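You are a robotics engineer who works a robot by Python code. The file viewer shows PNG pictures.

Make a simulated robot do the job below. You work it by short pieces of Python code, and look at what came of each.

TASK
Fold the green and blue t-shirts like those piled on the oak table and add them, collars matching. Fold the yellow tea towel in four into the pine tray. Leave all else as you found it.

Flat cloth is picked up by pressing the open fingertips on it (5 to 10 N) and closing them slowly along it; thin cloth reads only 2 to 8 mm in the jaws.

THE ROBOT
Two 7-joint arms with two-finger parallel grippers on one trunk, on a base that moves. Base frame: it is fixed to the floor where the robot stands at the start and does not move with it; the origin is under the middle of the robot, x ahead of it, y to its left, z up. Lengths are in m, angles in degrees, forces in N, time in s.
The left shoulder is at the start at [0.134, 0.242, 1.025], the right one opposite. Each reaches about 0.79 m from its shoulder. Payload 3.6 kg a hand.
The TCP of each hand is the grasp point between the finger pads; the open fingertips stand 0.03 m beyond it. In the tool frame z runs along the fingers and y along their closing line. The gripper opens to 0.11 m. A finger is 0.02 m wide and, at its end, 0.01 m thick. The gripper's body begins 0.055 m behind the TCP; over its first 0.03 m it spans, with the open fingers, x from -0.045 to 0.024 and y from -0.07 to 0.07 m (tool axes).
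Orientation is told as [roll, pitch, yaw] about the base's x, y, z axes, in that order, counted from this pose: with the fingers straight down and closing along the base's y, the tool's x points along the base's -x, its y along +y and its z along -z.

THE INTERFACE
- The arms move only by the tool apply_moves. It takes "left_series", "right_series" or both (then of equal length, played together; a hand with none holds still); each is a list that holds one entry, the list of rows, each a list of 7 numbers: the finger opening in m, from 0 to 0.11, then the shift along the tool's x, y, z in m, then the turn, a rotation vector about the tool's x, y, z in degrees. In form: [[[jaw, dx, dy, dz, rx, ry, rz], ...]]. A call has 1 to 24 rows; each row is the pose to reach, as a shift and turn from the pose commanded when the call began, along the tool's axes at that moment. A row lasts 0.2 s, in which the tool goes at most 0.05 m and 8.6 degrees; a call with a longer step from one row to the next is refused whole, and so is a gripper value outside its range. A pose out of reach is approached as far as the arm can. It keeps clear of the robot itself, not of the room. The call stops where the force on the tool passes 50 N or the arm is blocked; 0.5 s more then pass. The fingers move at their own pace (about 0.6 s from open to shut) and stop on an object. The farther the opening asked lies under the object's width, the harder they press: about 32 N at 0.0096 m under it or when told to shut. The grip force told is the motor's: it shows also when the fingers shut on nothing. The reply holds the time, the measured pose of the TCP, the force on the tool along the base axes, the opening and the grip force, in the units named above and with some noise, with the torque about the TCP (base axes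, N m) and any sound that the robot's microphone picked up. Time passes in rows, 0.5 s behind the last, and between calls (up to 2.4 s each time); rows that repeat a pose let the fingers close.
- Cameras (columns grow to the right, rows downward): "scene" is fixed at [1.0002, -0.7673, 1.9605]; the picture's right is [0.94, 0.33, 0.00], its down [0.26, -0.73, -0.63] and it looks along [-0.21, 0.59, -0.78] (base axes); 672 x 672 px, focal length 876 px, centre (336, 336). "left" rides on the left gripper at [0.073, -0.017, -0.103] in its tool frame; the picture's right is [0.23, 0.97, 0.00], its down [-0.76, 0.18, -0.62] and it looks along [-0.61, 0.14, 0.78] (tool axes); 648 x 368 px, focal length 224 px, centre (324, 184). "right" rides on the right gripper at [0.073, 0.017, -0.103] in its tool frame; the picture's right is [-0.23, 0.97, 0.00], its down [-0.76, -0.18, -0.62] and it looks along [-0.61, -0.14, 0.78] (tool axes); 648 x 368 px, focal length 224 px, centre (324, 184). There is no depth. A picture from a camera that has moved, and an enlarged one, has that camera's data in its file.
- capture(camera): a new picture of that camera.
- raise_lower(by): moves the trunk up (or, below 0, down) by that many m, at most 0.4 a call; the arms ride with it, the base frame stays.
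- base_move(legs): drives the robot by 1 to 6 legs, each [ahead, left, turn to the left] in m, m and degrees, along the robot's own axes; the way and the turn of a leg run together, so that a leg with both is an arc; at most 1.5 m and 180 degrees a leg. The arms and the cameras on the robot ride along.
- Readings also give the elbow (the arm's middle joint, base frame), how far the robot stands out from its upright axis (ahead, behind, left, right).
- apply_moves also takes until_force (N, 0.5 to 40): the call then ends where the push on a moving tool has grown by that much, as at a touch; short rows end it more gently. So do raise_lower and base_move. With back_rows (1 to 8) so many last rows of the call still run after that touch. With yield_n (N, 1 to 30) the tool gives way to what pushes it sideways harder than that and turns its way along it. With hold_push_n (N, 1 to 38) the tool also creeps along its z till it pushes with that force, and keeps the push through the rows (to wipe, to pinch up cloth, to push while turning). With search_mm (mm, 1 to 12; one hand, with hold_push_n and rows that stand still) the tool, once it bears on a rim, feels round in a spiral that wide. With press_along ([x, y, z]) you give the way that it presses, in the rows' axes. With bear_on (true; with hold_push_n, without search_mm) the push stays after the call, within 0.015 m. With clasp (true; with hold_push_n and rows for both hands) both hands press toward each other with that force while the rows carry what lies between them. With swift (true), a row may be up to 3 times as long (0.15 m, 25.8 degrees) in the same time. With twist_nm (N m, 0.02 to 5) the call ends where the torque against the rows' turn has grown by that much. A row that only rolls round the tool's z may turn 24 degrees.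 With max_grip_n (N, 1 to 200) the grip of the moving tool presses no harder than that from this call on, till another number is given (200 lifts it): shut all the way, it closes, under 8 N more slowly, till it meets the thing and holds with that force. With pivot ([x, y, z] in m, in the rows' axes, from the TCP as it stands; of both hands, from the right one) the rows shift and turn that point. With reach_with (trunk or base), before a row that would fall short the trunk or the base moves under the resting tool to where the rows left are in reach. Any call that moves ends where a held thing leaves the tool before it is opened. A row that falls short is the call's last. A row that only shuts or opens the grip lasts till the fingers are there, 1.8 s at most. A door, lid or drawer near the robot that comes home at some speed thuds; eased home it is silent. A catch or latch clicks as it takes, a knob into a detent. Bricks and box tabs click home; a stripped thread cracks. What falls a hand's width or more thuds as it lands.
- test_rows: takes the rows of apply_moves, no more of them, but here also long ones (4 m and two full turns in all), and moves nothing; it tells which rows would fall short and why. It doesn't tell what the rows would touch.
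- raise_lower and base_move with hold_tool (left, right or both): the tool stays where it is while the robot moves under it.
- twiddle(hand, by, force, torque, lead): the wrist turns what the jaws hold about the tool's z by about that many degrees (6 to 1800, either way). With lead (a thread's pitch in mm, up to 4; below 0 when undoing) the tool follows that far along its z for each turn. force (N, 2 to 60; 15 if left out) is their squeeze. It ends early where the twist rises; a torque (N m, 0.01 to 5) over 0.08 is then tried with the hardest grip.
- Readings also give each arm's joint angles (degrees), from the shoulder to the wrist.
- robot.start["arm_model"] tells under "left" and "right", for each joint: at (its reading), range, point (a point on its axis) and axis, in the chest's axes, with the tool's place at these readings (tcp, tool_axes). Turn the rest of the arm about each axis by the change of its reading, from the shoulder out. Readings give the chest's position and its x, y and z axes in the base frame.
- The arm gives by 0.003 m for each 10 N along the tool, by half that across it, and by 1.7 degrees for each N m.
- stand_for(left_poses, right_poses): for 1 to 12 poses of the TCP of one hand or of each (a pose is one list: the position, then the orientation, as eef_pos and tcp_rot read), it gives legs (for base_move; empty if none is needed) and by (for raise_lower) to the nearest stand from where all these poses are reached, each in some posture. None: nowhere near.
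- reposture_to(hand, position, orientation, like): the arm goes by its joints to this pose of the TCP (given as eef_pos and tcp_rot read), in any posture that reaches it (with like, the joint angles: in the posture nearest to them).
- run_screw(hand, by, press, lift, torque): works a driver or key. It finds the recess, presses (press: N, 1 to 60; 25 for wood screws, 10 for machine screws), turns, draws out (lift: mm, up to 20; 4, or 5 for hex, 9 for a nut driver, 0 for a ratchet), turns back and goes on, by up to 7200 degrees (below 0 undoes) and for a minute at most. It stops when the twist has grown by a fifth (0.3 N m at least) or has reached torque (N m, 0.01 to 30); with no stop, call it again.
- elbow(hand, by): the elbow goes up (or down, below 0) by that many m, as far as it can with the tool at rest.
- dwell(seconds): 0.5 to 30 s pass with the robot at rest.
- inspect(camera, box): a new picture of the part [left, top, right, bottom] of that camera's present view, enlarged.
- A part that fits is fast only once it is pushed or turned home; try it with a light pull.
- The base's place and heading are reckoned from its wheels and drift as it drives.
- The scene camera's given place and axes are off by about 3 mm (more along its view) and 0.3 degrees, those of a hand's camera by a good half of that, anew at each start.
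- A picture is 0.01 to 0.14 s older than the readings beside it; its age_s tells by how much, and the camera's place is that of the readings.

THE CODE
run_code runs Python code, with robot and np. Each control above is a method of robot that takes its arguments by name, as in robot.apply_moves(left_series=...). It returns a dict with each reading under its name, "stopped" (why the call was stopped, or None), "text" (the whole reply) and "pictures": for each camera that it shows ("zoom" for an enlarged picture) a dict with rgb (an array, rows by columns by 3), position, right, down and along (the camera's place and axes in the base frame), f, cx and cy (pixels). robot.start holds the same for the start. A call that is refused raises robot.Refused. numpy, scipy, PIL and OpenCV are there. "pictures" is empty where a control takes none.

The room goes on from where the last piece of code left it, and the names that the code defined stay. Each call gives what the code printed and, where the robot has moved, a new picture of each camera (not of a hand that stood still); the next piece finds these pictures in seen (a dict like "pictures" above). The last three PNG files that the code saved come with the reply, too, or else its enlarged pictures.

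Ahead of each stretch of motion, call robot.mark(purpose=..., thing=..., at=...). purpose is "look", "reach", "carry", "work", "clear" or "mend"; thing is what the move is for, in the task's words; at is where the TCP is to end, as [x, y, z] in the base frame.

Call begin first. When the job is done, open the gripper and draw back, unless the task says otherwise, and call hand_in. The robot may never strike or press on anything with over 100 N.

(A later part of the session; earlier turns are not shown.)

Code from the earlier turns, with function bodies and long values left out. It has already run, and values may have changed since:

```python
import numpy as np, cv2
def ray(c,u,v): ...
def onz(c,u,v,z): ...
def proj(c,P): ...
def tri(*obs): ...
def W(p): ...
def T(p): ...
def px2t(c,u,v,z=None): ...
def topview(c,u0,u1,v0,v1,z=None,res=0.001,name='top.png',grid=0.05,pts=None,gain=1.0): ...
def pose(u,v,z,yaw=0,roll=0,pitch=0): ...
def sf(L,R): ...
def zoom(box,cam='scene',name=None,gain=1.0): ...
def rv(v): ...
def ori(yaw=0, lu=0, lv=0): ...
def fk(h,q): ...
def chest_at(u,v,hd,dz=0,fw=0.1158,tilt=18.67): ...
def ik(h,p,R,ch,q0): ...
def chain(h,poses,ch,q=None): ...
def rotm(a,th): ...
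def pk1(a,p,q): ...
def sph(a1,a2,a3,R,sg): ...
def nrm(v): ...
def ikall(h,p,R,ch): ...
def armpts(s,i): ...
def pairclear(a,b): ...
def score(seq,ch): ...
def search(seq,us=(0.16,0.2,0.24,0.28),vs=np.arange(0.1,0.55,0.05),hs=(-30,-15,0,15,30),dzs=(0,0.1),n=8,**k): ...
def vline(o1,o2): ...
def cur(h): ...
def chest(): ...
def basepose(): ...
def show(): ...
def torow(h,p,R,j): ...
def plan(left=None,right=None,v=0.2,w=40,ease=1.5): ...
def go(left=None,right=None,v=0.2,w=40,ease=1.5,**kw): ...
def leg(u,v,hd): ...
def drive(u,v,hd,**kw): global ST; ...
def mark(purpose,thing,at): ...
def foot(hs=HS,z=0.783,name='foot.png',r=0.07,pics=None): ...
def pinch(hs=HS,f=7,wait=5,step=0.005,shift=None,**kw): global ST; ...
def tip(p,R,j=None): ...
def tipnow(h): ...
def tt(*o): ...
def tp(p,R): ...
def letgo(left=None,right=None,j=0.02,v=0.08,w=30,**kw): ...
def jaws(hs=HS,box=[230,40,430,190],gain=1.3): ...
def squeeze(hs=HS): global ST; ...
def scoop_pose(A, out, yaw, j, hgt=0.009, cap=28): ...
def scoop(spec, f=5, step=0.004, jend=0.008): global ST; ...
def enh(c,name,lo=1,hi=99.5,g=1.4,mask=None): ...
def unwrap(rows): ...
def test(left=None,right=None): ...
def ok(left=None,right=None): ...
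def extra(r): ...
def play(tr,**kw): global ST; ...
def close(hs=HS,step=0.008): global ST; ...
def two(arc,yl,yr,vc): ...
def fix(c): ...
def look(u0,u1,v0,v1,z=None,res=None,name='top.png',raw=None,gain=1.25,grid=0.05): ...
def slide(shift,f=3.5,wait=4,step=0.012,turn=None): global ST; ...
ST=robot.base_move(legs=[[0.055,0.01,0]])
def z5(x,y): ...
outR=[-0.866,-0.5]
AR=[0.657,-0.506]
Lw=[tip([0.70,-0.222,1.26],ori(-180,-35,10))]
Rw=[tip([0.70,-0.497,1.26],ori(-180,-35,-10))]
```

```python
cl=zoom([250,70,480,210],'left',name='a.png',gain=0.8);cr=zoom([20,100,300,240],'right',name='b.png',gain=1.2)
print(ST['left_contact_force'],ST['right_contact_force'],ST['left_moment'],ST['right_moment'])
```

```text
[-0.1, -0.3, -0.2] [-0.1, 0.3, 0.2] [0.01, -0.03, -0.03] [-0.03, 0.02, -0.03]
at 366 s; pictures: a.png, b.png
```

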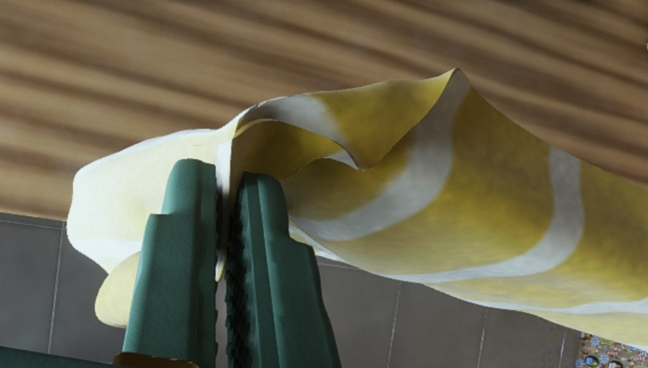

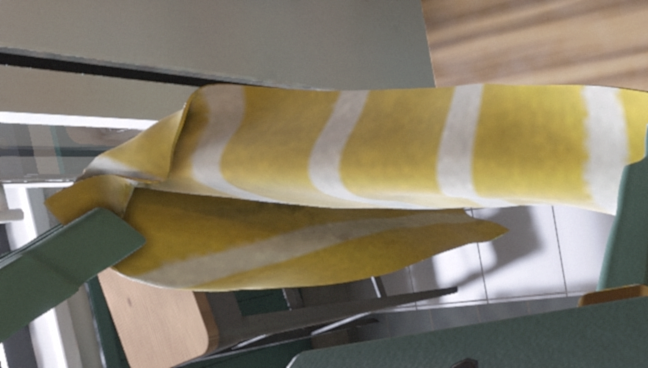

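```python
vc=0.259
Lw=[tip([0.455,vc+0.158,1.24],ori(-180,-35,18))];Rw=[tip([0.455,vc-0.158,1.24],ori(-180,-35,-18))]
mark('work','yellow tea towel',Rw[-1][0])
go(Lw,Rw,v=0.03,w=10);show()
zoom([100,0,400,300],name='a.png',gain=1.2);
```

```text
left [0.437 0.424 1.263] yaw 174 lean -34 17 jaw 0.006 gf 5.3 F [-0.9 -6.5 -0.4] q [ 127.   46.  -62.  111.  137. -118.  -70.] el [0.272 0.707 1.237]
right [0.438 0.095 1.263] yaw -174 lean -34 -17 jaw 0.0034 gf 10.5 F [0.6 6.7 0.3] q [ 149.   49.  -90.  110. -101.   96.   38.] el [ 0.219 -0.199  1.29 ]
t 367.5 base [-0.028  0.257  0.1  ] chest [0.046 0.259 1.128] hd -0.0 stopped: None
at 368 s; pictures: scene, right, left, a.png
```

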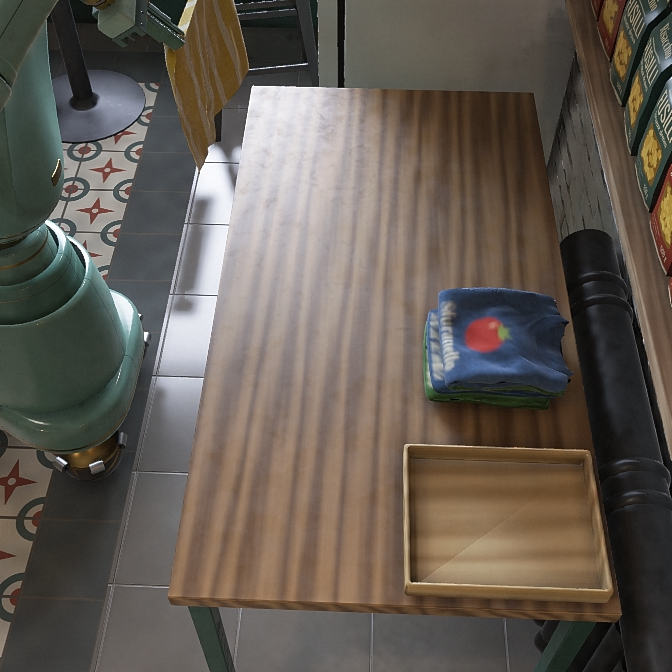

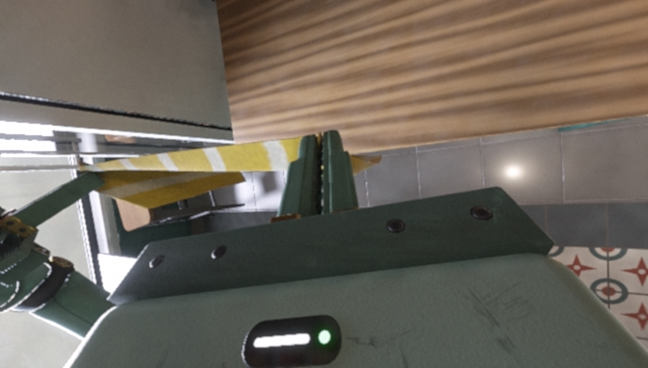

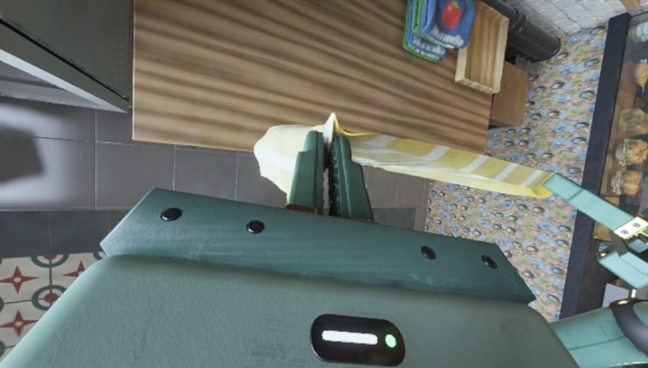

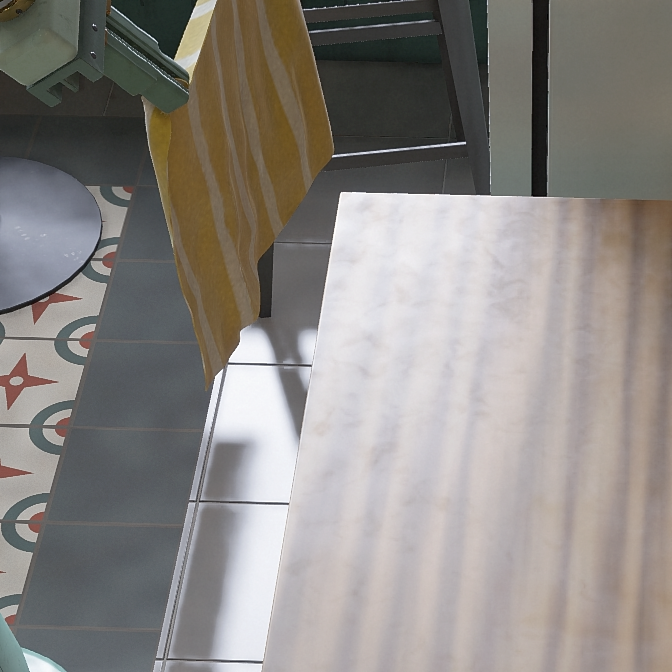

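```python
def pair(arc,vc,yaw=-180):
    return [tip([u,vc+d,z],ori(yaw,lu,lv)) for u,d,z,lu,lv in arc],[tip([u,vc-d,z],ori(yaw,lu,-lv)) for u,d,z,lu,lv in arc]
a=pair([(0.445,0.151,1.2,-32,18),(0.435,0.151,0.90,-12,18)],vc)
mark('work','yellow tea towel',[0.95,0.11,0.83])
if ok(*a) and go(*a,v=0.15):
    drive(0.30,0.259,0);show()
    a=pair([(0.85,0.151,0.86,-5,15),(0.93,0.151,0.815,-3,12)],vc)
    if ok(*a) and go(*a,v=0.1): show()
    cs=look(0.42,1.02,0.0,0.55,raw='a.png',gain=1.1)
```

```text
TEST every row is in reach
left [0.753 0.424 0.927] yaw 178 lean -12 17 jaw 0.0055 gf 3.7 F [-0.4 -2.8 -0.1] q [ 81.  54. -70. 126. 105. -94. -82.] el [0.586 0.738 1.062]
right [0.754 0.099 0.928] yaw -178 lean -12 -18 jaw 0.0031 gf 9.6 F [ 0.4  2.7 -0.3] q [ 112.   54. -106.  126. -115.   70.   54.] el [ 0.593 -0.218  1.153]
t 375.6 base [ 0.296  0.261 -0.1  ] chest [0.371 0.261 1.129] hd 0.0 stopped: None
TEST every row is in reach
left [0.928 0.416 0.845] yaw 180 lean -3 12 jaw 0.0053 gf 3.7 F [-0.3 -1.1  0.1] q [  82.   25.  -71.   65.  107.  -98. -114.] el [0.67  0.607 1.034]
right [0.928 0.103 0.845] yaw -180 lean -3 -12 jaw 0.0029 gf 8.6 F [ 0.1  1.  -0.1] q [ 100.   25. -106.   65.  -98.   76.   15.] el [ 0.683 -0.089  1.106]
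t 378.4 base [ 0.296  0.261 -0.1  ] chest [0.371 0.261 1.129] hd 0.0 stopped: None
at 378 s; pictures: scene, right, left, a.png, top.png
```

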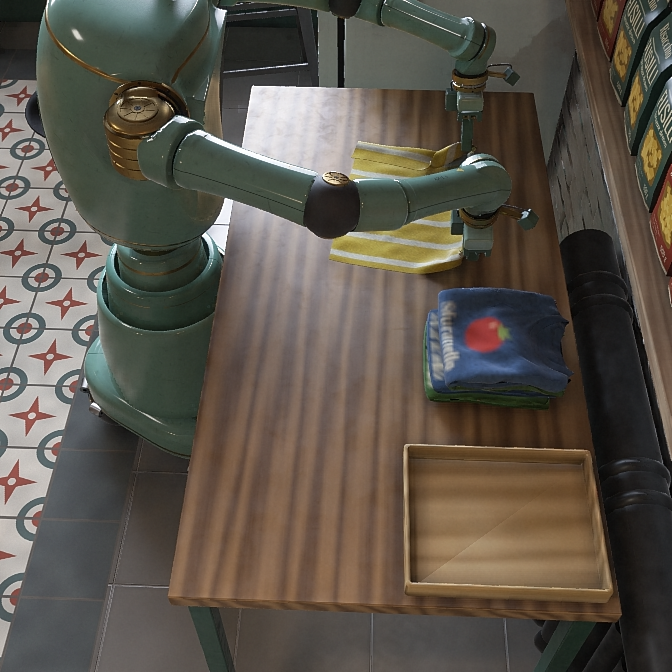

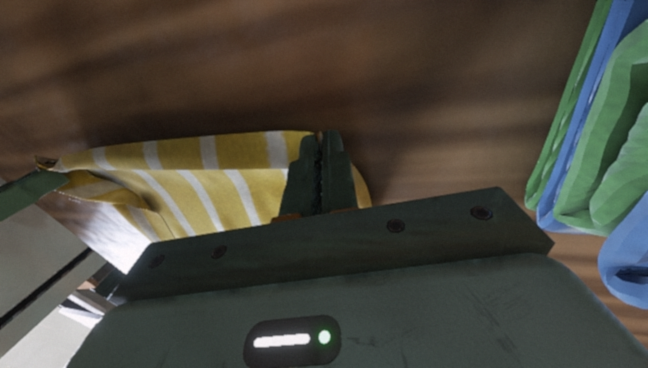

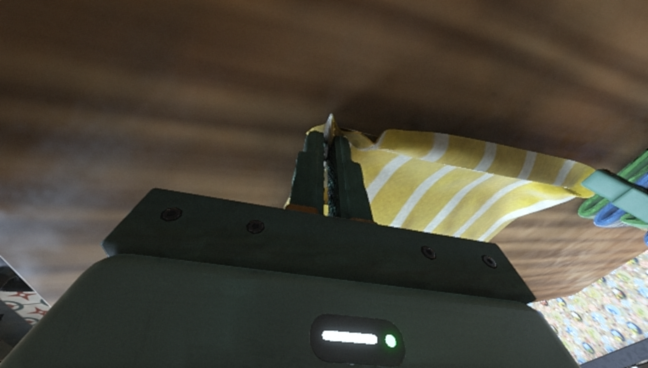

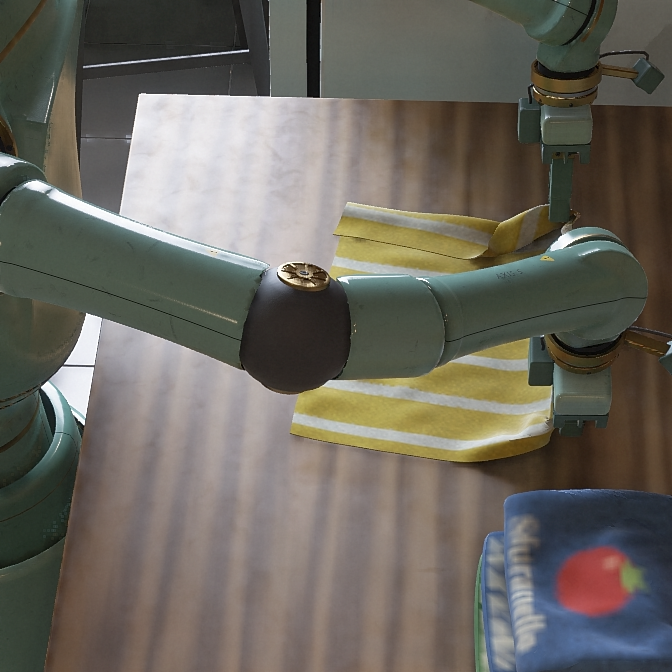

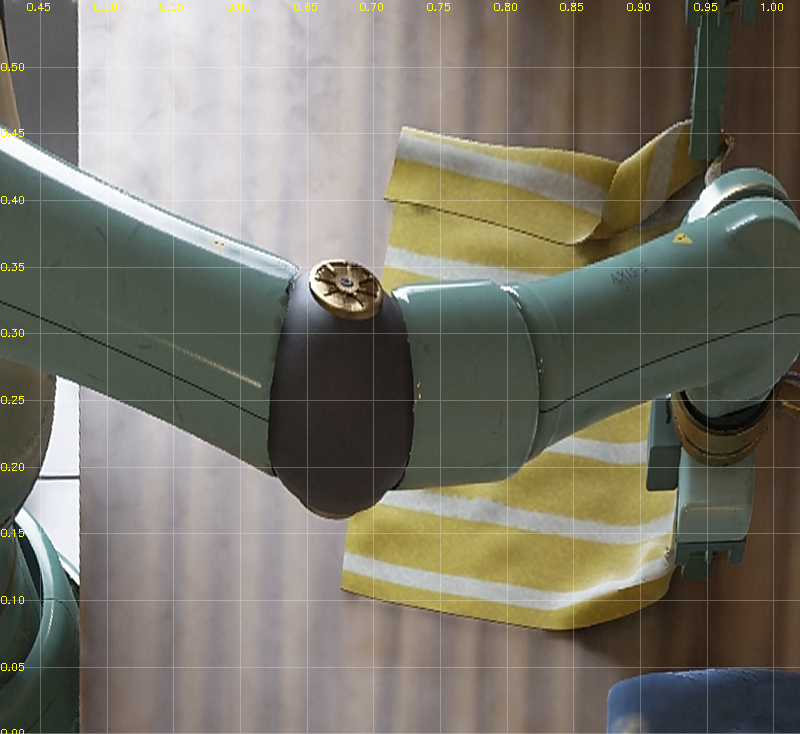

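```python
mark('work','yellow tea towel',[0.945,0.105,0.82])
go([tip([0.965,0.405,0.795],ori(-180,-3,10))],[tip([0.94,0.106,0.79],ori(-180,-3,-10))],v=0.06)
Lw=[tip([0.968,0.425,0.797],ori(-180,-3,5)),tip([0.96,0.46,0.84],ori(-175,-3,5)),tip([0.88,0.47,0.90],ori(-130,0,5))]
Rw=[tip([0.94,0.075,0.791],ori(-180,-3,-5)),tip([0.925,0.085,0.85],ori(-180,-3,-3)),tip([0.72,-0.06,0.95],ori(-180,0,0))]
Rw[1]=tip([0.90,0.09,0.87],ori(-180,-3,-3))
if ok(Lw,Rw):
    mark('clear','yellow tea towel',Rw[-1][0]);letgo(Lw,Rw,j=0.024,v=0.13,w=40);show()
    cs=look(0.6,1.05,0.03,0.53,raw='a.png',gain=1.1)
```

```text
TEST every row is in reach
left [0.88  0.472 0.93 ] yaw -130 lean -0 5 jaw 0.0242 gf 0.1 F [-0.   0.2  0.4] q [  95.   37.  -81.   83.  124. -112.  -49.] el [0.654 0.669 1.1  ]
right [ 0.72  -0.061  0.981] yaw -180 lean -0 -0 jaw 0.024 gf 0.1 F [ 0.3 -0.4  0. ] q [ 136.   69. -120.  122. -111.  103.   18.] el [ 0.512 -0.262  1.189]
t 384.2 base [ 0.296  0.261 -0.1  ] chest [0.371 0.261 1.129] hd 0.0 stopped: None
at 384 s; pictures: scene, right, left, a.png, top.png
```

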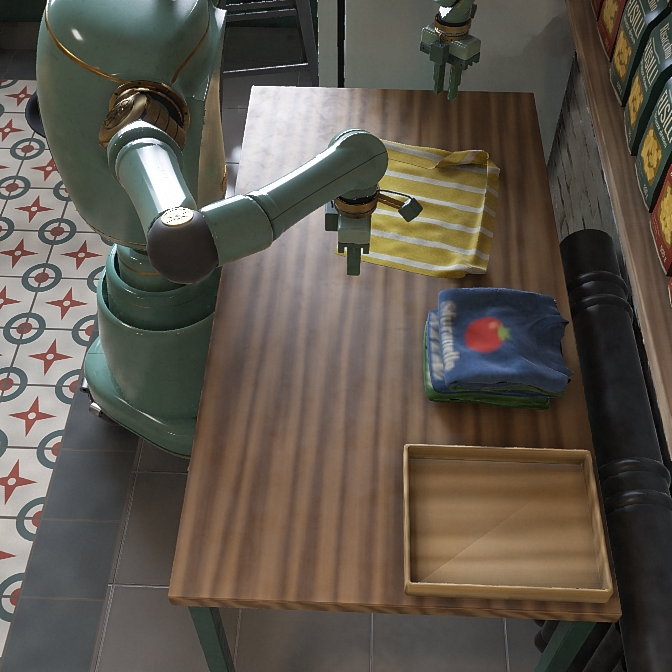

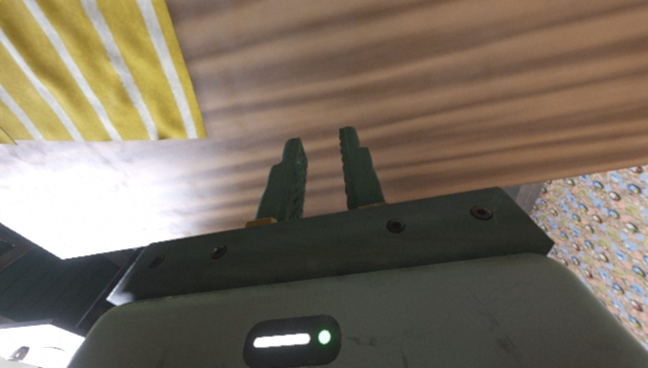

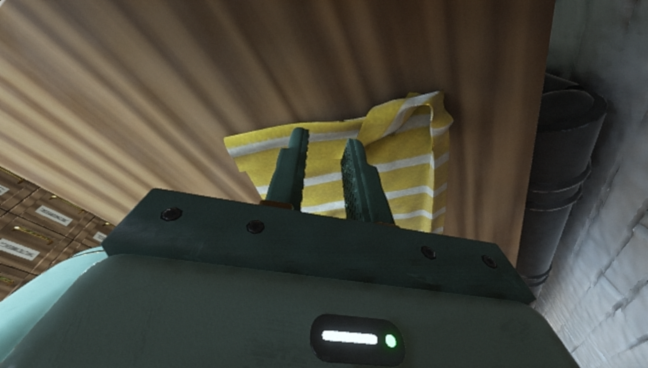

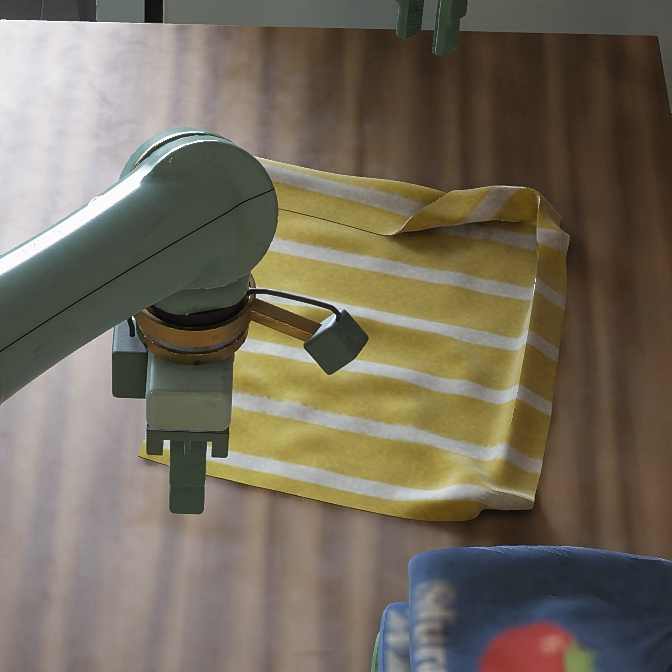

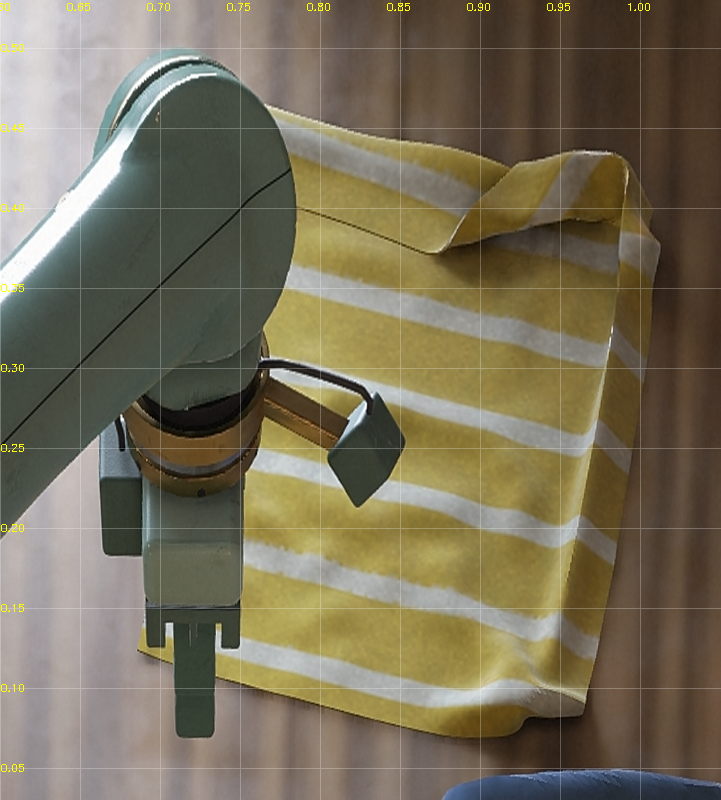

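```python
c1=zoom([420,120,510,210],name='a.png',gain=1.1);cl=zoom([345,75,470,155],'left',name='b.png',gain=1.2);c2=zoom([435,230,505,300],name='c.png',gain=1.1)
```

```text
at 384 s; pictures: a.png, b.png, c.png
```

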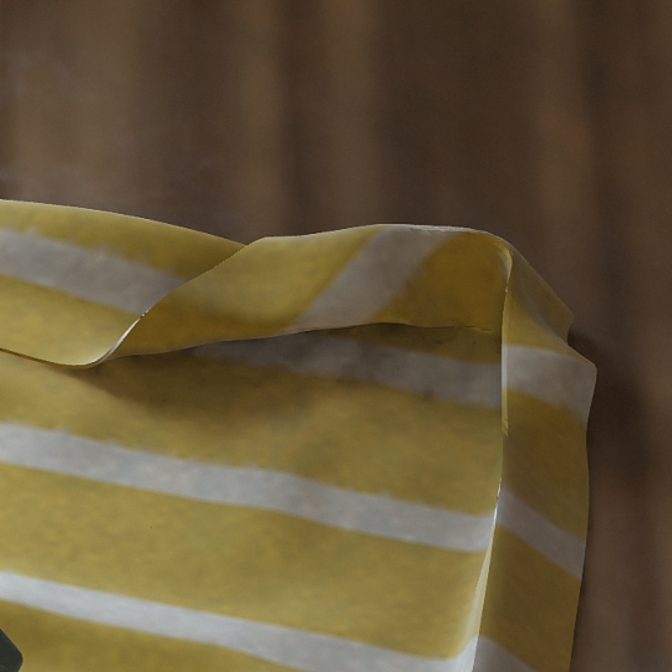

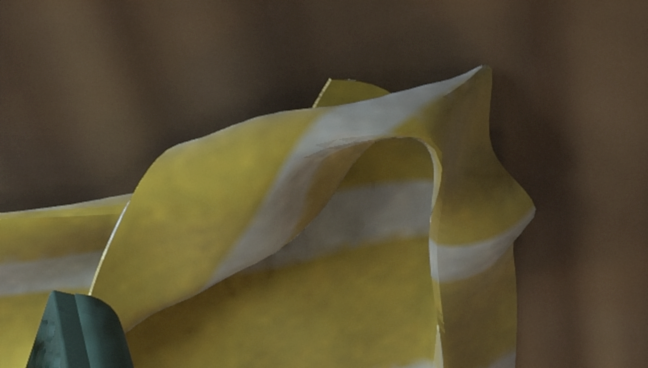

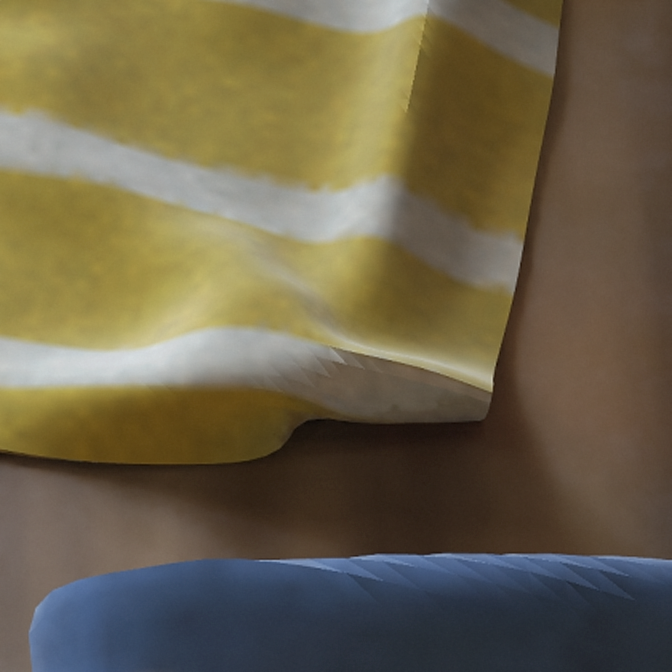

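```python
Lc=robot.capture(camera='left')['pictures']['left'];Rc=robot.capture(camera='right')['pictures']['right']
print(px2t(Lc,223,138,0.786),px2t(Rc,206,138,0.783),px2t(Lc,453,121,0.785))
R_=ori(-170,0,5)
L1=[tip([0.95,0.37,0.84],R_,0.0),tip([0.95,0.352,0.7875],R_)]
L2=[tip([0.945,0.42,0.7875],R_),tip([0.88,0.447,0.7875],R_),tip([0.80,0.468,0.7875],R_),tip([0.745,0.488,0.7875],R_),tip([0.745,0.53,0.788],R_),tip([0.76,0.53,0.85],ori(-150,0,5))]
if ok(L1+L2):
    mark('work','yellow tea towel',L2[-2][0]);go(L1,v=0.14);go(L2,v=0.07);show()
    cs=look(0.6,1.05,0.08,0.58,raw='a.png',gain=1.1)
```

```text
[0.747 0.47  0.786] [0.684 0.127 0.783] [1.003 0.36  0.785]
TEST every row is in reach
left [0.76  0.533 0.879] yaw -150 lean -0 5 jaw 0.0 gf 24.8 F [ 0.   0.  -0.1] q [  82.   60.  -76.  114.  116. -105.  -65.] el [0.56  0.76  1.071]
right [ 0.72  -0.061  0.981] yaw -180 lean -0 0 jaw 0.024 gf 0.0 F [ 0.1 -0.1  0.1] q [ 137.   68. -122.  122. -110.  102.   18.] el [ 0.511 -0.261  1.193]
t 394.0 base [ 0.296  0.261 -0.1  ] chest [0.37  0.261 1.129] hd 0.0 stopped: None
at 394 s; pictures: scene, left, a.png, top.png
```

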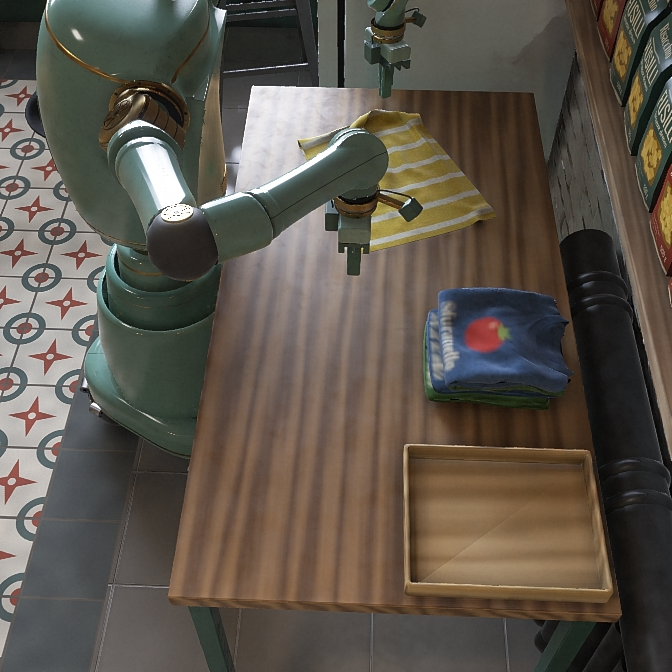

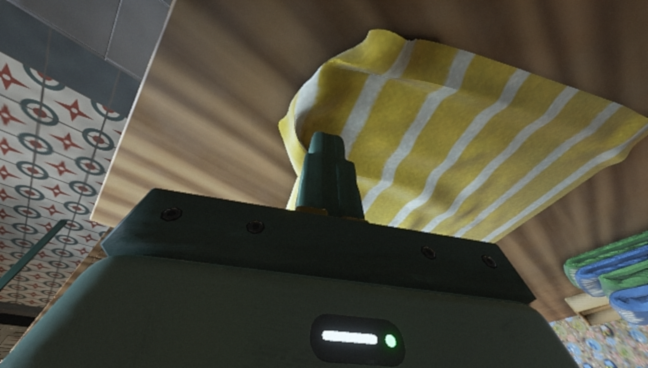

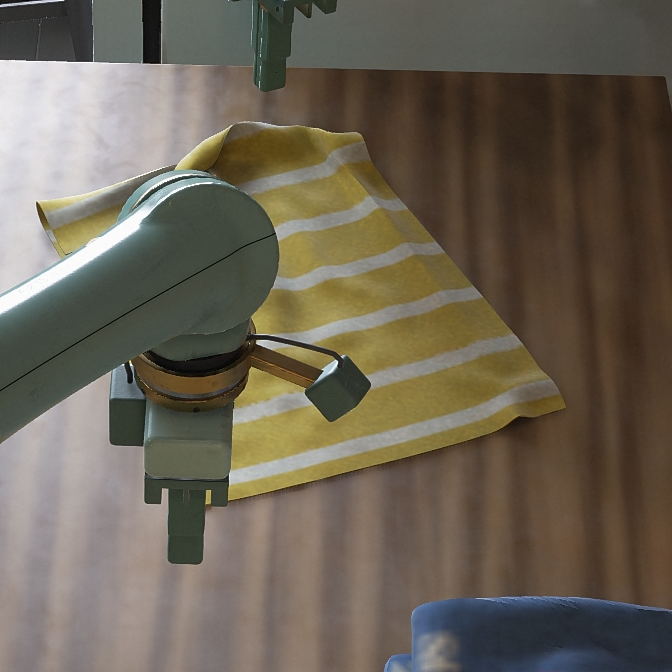

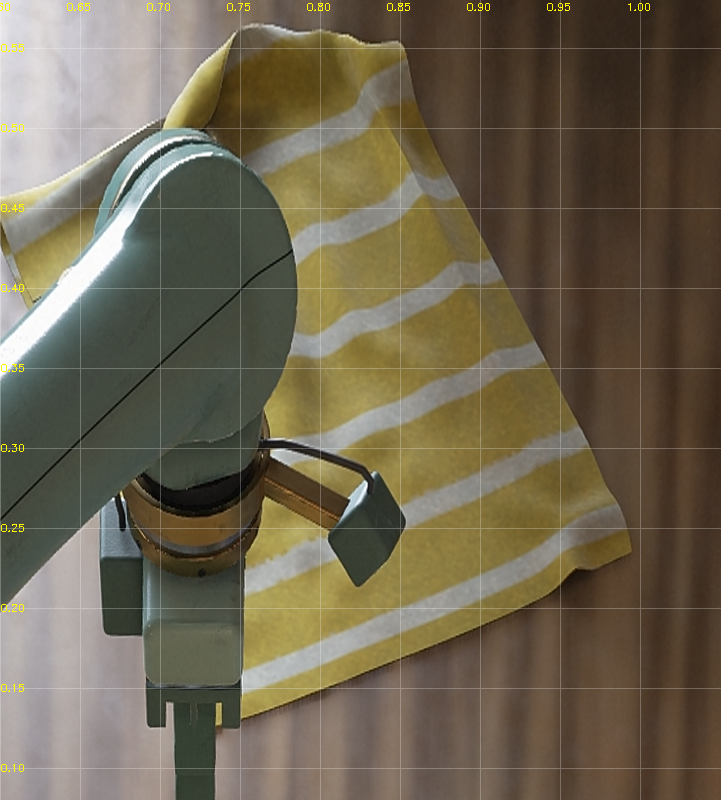

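```python
mark('reach','yellow tea towel',[0.745,0.135,0.84])
go([tip([0.80,0.48,0.89],ori(-145,0,3),0.028)],v=0.15)
drive(0.30,0.23,-15);show()
out=[0.39,-0.92];AL=[0.975,0.248];AR=[0.737,0.147]
Lw=[tip([0.96,0.26,0.85],ori(-157,0,0),0.028),scoop_pose(AL+[0.805],out,-157,0.028,0.002,10)]
Rw=[tip([0.73,0.1,0.86],ori(-165,0,-2),0.028),scoop_pose(AR+[0.805],out,-157,0.028,0.002,10)]
if not ST['stopped'] and ok(Lw,Rw):
    go(Lw,Rw,v=0.15);show();foot(z=0.783)
```

```text
left [0.844 0.312 0.921] yaw -160 lean 1 3 jaw 0.0281 gf 0.2 F [ 0.2 -0.2  0.2] q [  93.   48.  -81.  106.  123. -112.  -52.] el [0.729 0.586 1.094]
right [ 0.628 -0.191  0.98 ] yaw 165 lean -0 0 jaw 0.024 gf 0.0 F [-0.1 -0.4  0.4] q [ 138.   68. -122.  122. -110.  102.   18.] el [ 0.374 -0.33   1.192]
t 396.8 base [  0.301   0.228 -14.7  ] chest [0.373 0.21  1.128] hd -14.9 stopped: None
TEST every row is in reach
left [0.981 0.235 0.834] yaw -157 lean 1 -3 jaw 0.0281 gf 0.1 F [-0.2 -0.2  0.2] q [  88.   13.  -79.   42.  108. -107.  -80.] el [0.756 0.401 1.055]
right [0.744 0.133 0.835] yaw -157 lean 1 -3 jaw 0.0269 gf 0.0 F [-0.  -0.4  0.1] q [ 105.    7. -112.   93. -108.   78.   24.] el [ 0.628 -0.119  1.129]
t 400.3 base [  0.301   0.227 -14.7  ] chest [0.373 0.211 1.128] hd -14.9 stopped: None
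at 400 s; pictures: scene, right, left, foot.png
```

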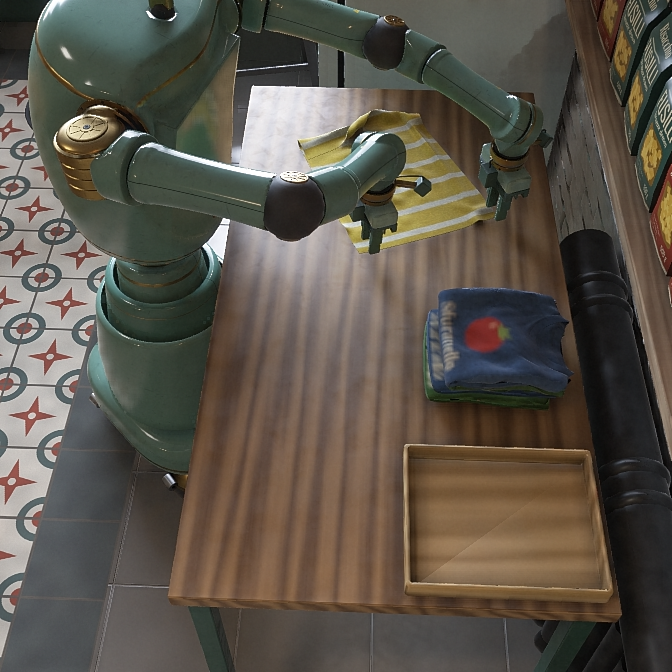

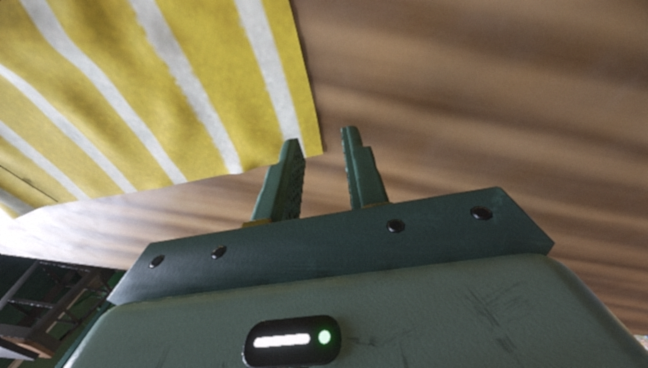

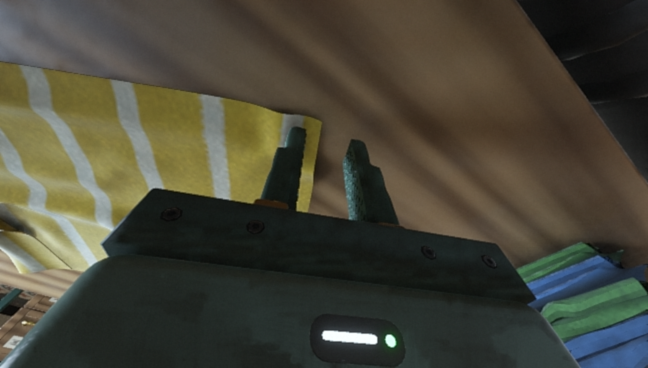

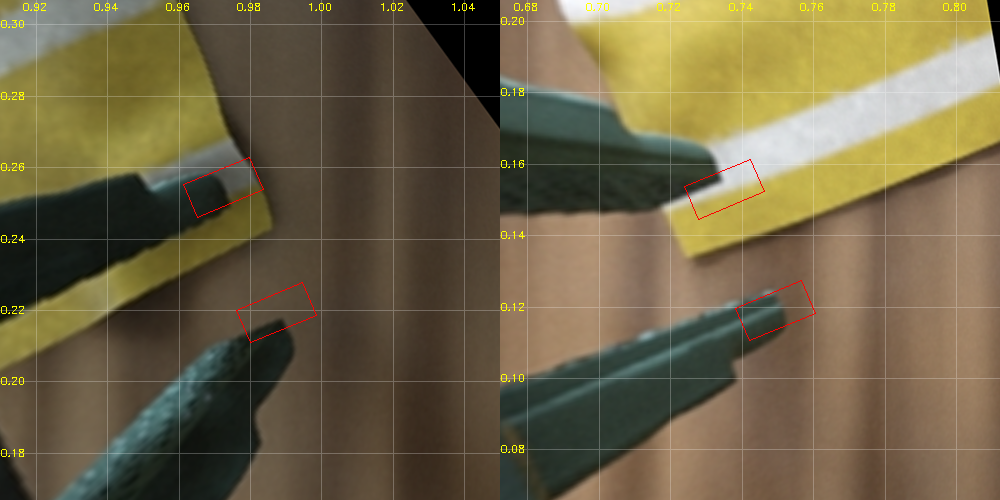

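```python
OFF=np.array([-0.008,0.008,0])
AL=[0.9655,0.258];AR=[0.7285,0.158]
go([scoop_pose(AL+[0.80],out,-157,0.028,0.002,10),scoop_pose(AL+[0.786],out,-157,0.028,0.002,10)],[scoop_pose(AR+[0.80],out,-157,0.028,0.002,10),scoop_pose(AR+[0.785],out,-157,0.028,0.002,10)],v=0.06)
scoop({'left':(out,-157,0.002,10),'right':(out,-157,0.002,10)},f=6);jaws(gain=1.1)
```

```text
left [0.968 0.25  0.813] yaw -157 lean 3 -7 jaw 0.0019 gf 26.8 F [-0.6 -1.2  4.6] q [  86.   14.  -80.   44.  107. -109.  -77.] el [0.755 0.409 1.044]
right [0.732 0.151 0.811] yaw -157 lean 3 -7 jaw 0.0017 gf 10.5 F [ 1.4 -1.2  5.8] q [ 100.    7. -111.   93. -108.   75.   26.] el [ 0.629 -0.117  1.105]
t 403.8 base [  0.301   0.227 -14.7  ] chest [0.373 0.211 1.128] hd -14.9 stopped: None
at 404 s; pictures: scene, right, left, jaws.png
```

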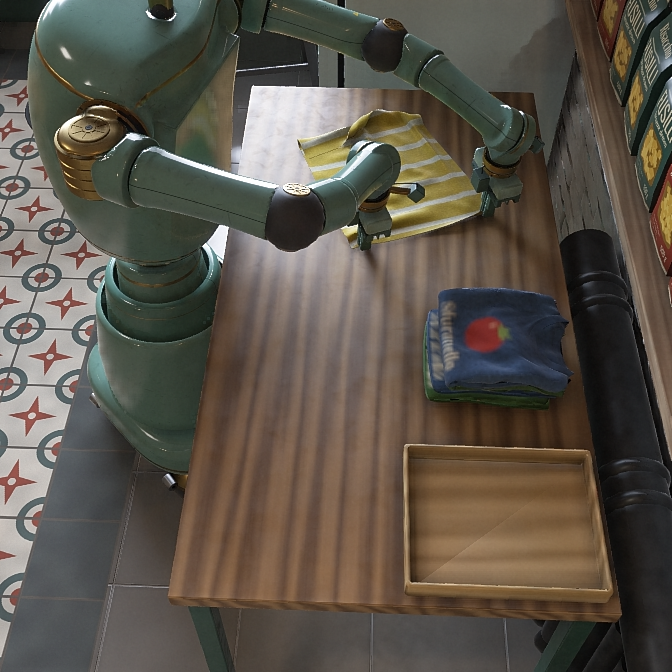

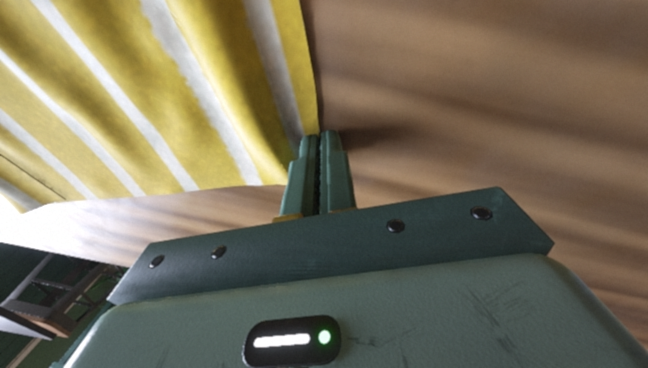

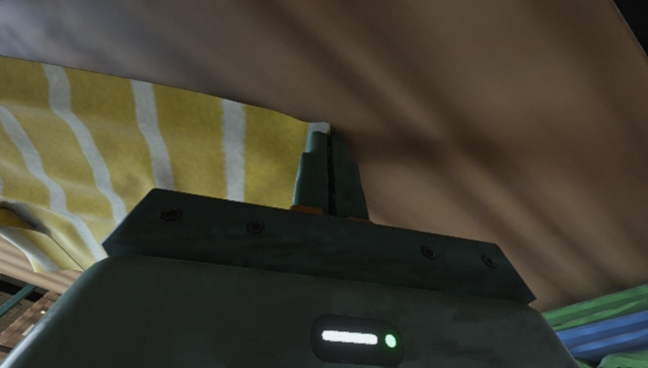

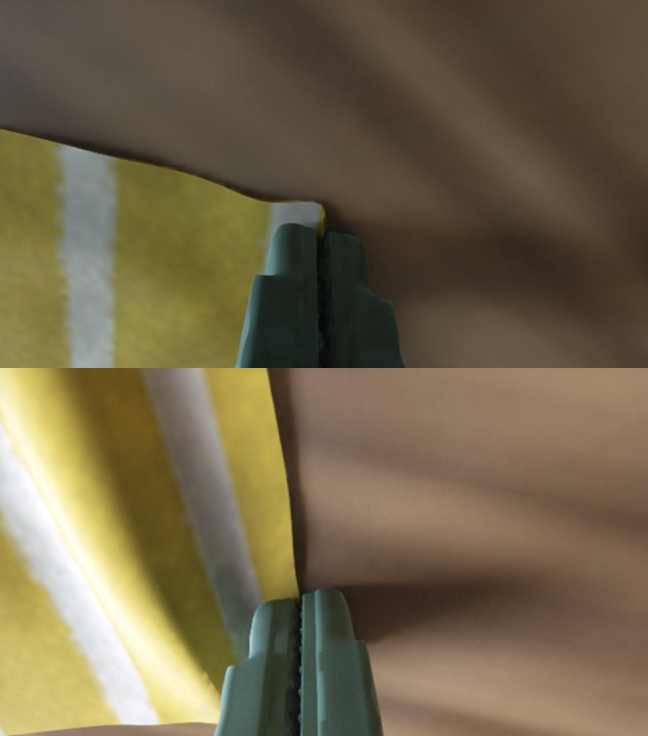

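```python
show()
print(basepose())
```

```text
left [0.968 0.25  0.813] yaw -157 lean 3 -7 jaw 0.0019 gf 26.8 F [-0.6 -1.2  4.6] q [  86.   14.  -80.   44.  107. -109.  -77.] el [0.755 0.409 1.044]
right [0.732 0.151 0.811] yaw -157 lean 3 -7 jaw 0.0017 gf 10.5 F [ 1.4 -1.2  5.8] q [ 100.    7. -111.   93. -108.   75.   26.] el [ 0.629 -0.117  1.105]
t 403.8 base [  0.301   0.227 -14.7  ] chest [0.373 0.211 1.128] hd -14.9 stopped: None
[  0.301   0.227 -14.7  ]
at 404 s; pictures: none, as the robot has not moved
```

```python
look(0.45,1.15,-0.05,0.68,0.782,raw='a.png')
```

```text
at 404 s; pictures: a.png, top.png
```

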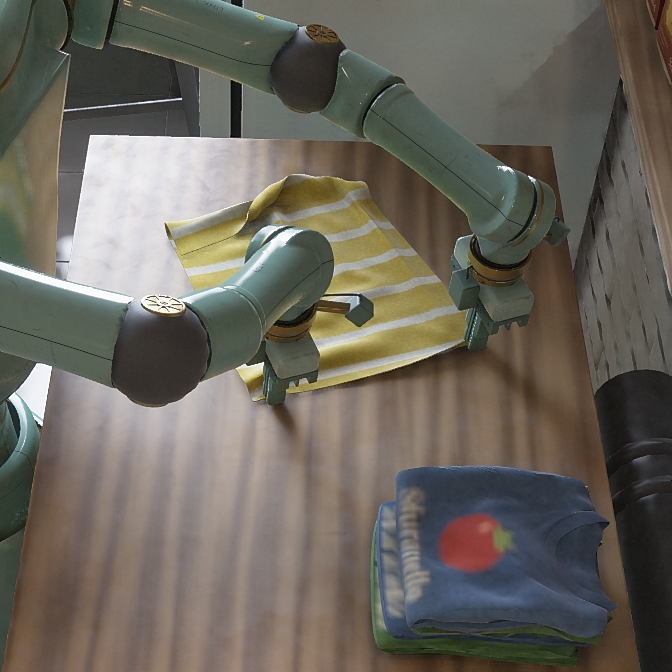

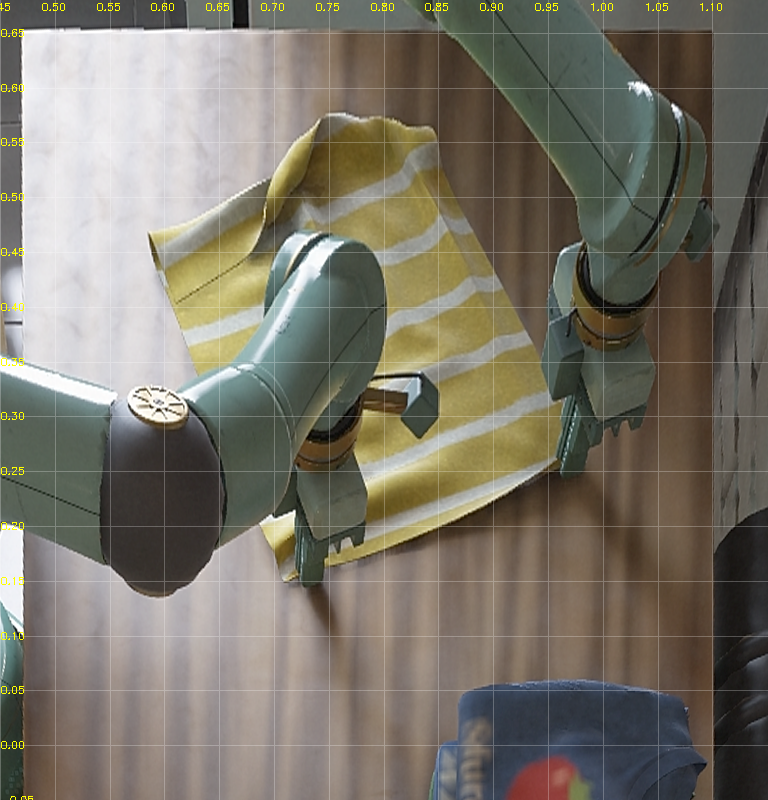

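```python
def two(c,ang,z,d=0.127,lu=0,lv=0,sp=0):
    # c centre, ang: direction of the line right->left (deg), yaw follows
    e=np.array([np.cos(np.radians(ang)),np.sin(np.radians(ang))]);yaw=ang-180
    return tip([*(np.array(c)+d*e),z],ori(yaw,lu+sp*e[0],lv+sp*e[1])),tip([*(np.array(c)-d*e),z],ori(yaw,lu-sp*e[0],lv-sp*e[1]))
print(tipnow('left'),tipnow('right'))
P=[two((0.847,0.212),23,0.83,lu=3,lv=-7),two((0.82,0.25),30,0.95,lu=-3,lv=-5),two((0.78,0.275),52,1.09,lu=-14,lv=-2),two((0.75,0.27),76,1.19,lu=-24),two((0.74,0.26),90,1.225,lu=-28)]
L=[p[0] for p in P];R=[p[1] for p in P]
ok(L,R)
```

```text
[0.967 0.254 0.783] [0.73  0.154 0.782]
TEST every row is in reach
at 404 s; pictures: scene
```

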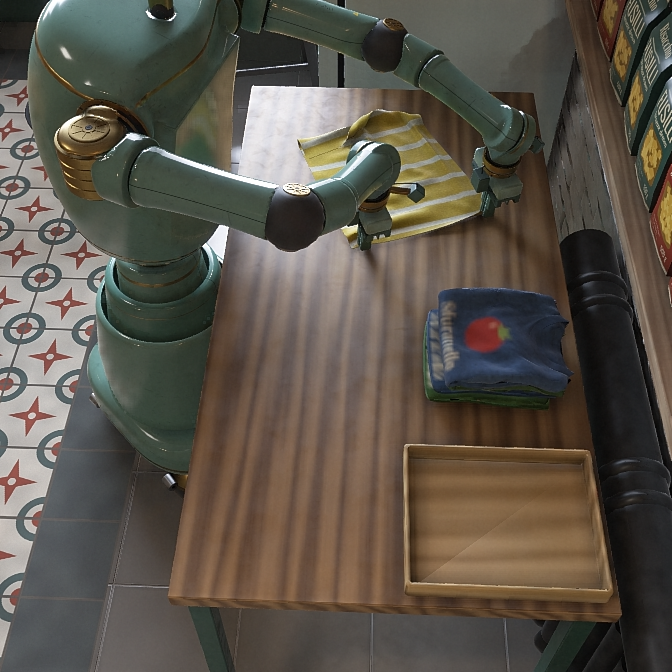

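```python
mark('carry','yellow tea towel',L[-1][0])
go(L,R,v=0.16,w=30)
show()
zoom([200,0,560,360],'scene','a.png')
```

```text
left [0.728 0.389 1.249] yaw -90 lean -28 0 jaw 0.0017 gf 26.4 F [-0.1  0.  -0.1] q [ 168.   56. -102.  120.  164. -130.   34.] el [0.597 0.653 1.303]
right [0.726 0.134 1.249] yaw -90 lean -28 -0 jaw 0.0017 gf 10.8 F [ 0.1 -0.1 -0.1] q [153.  13. -92.  93. -97. 102. -55.] el [ 0.508 -0.121  1.364]
t 408.4 base [  0.301   0.227 -14.7  ] chest [0.373 0.211 1.128] hd -14.9 stopped: None
at 409 s; pictures: scene, right, left, a.png
```

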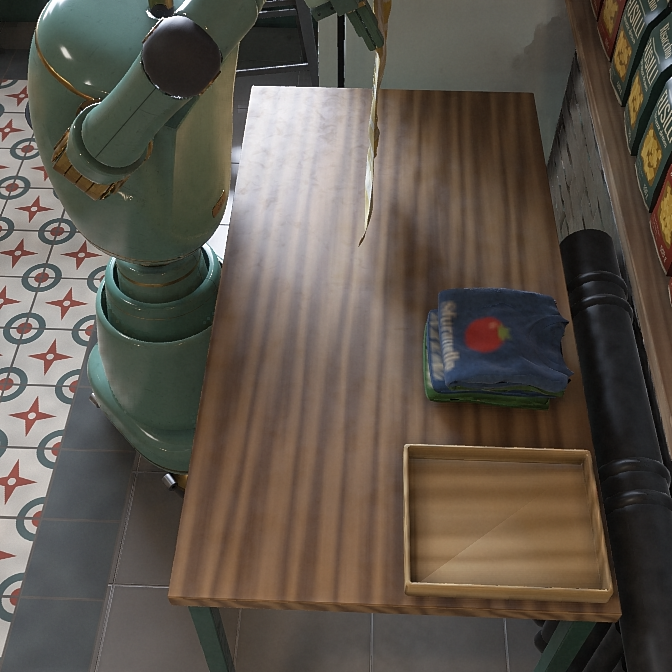

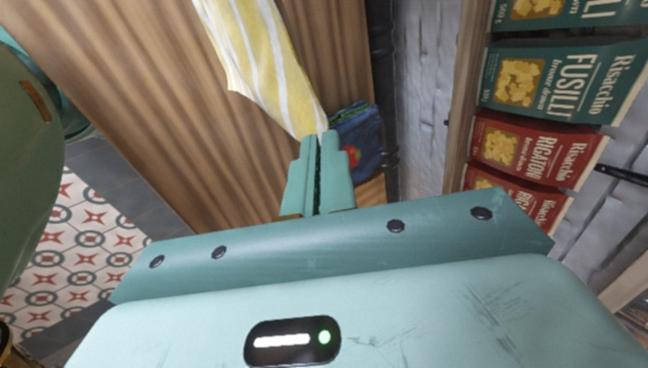

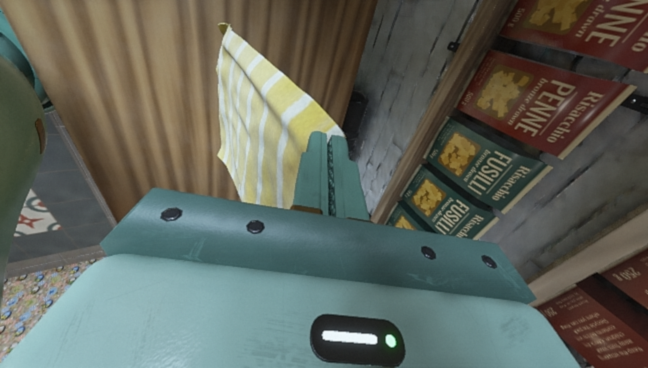

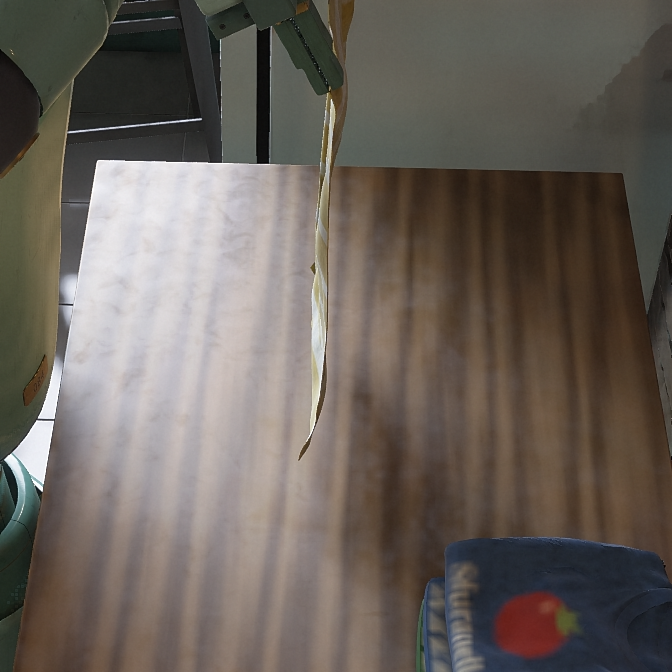

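```python
cl=zoom([160,0,400,230],'left','l.png')
cr=zoom([160,0,400,180],'right','r.png')
cs=zoom([320,120,450,250],'scene','a.png')
```

```text
at 410 s; pictures: l.png, r.png, a.png
```

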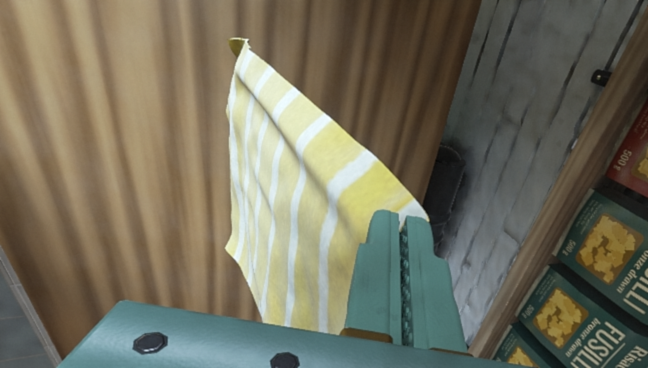

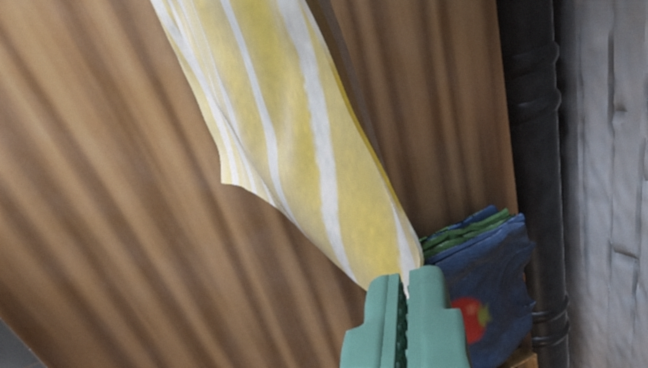

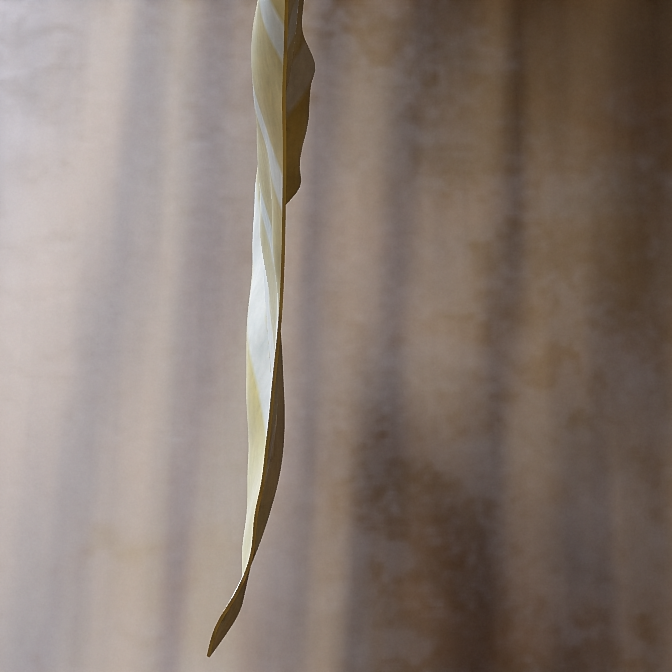

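```python
print(tt((cl,225,248),(cr,220,183),(cs,208,657)))
cl2=zoom([195,5,285,65],'left','l.png')
cs2=zoom([340,100,410,170],'scene','a.png')
```

```text
[0.725 0.116 0.813] [  2.9  -2.    4.1   2.3 -20.5  -2.7]
[0.725 0.116 0.813]
at 410 s; pictures: l.png, a.png
```

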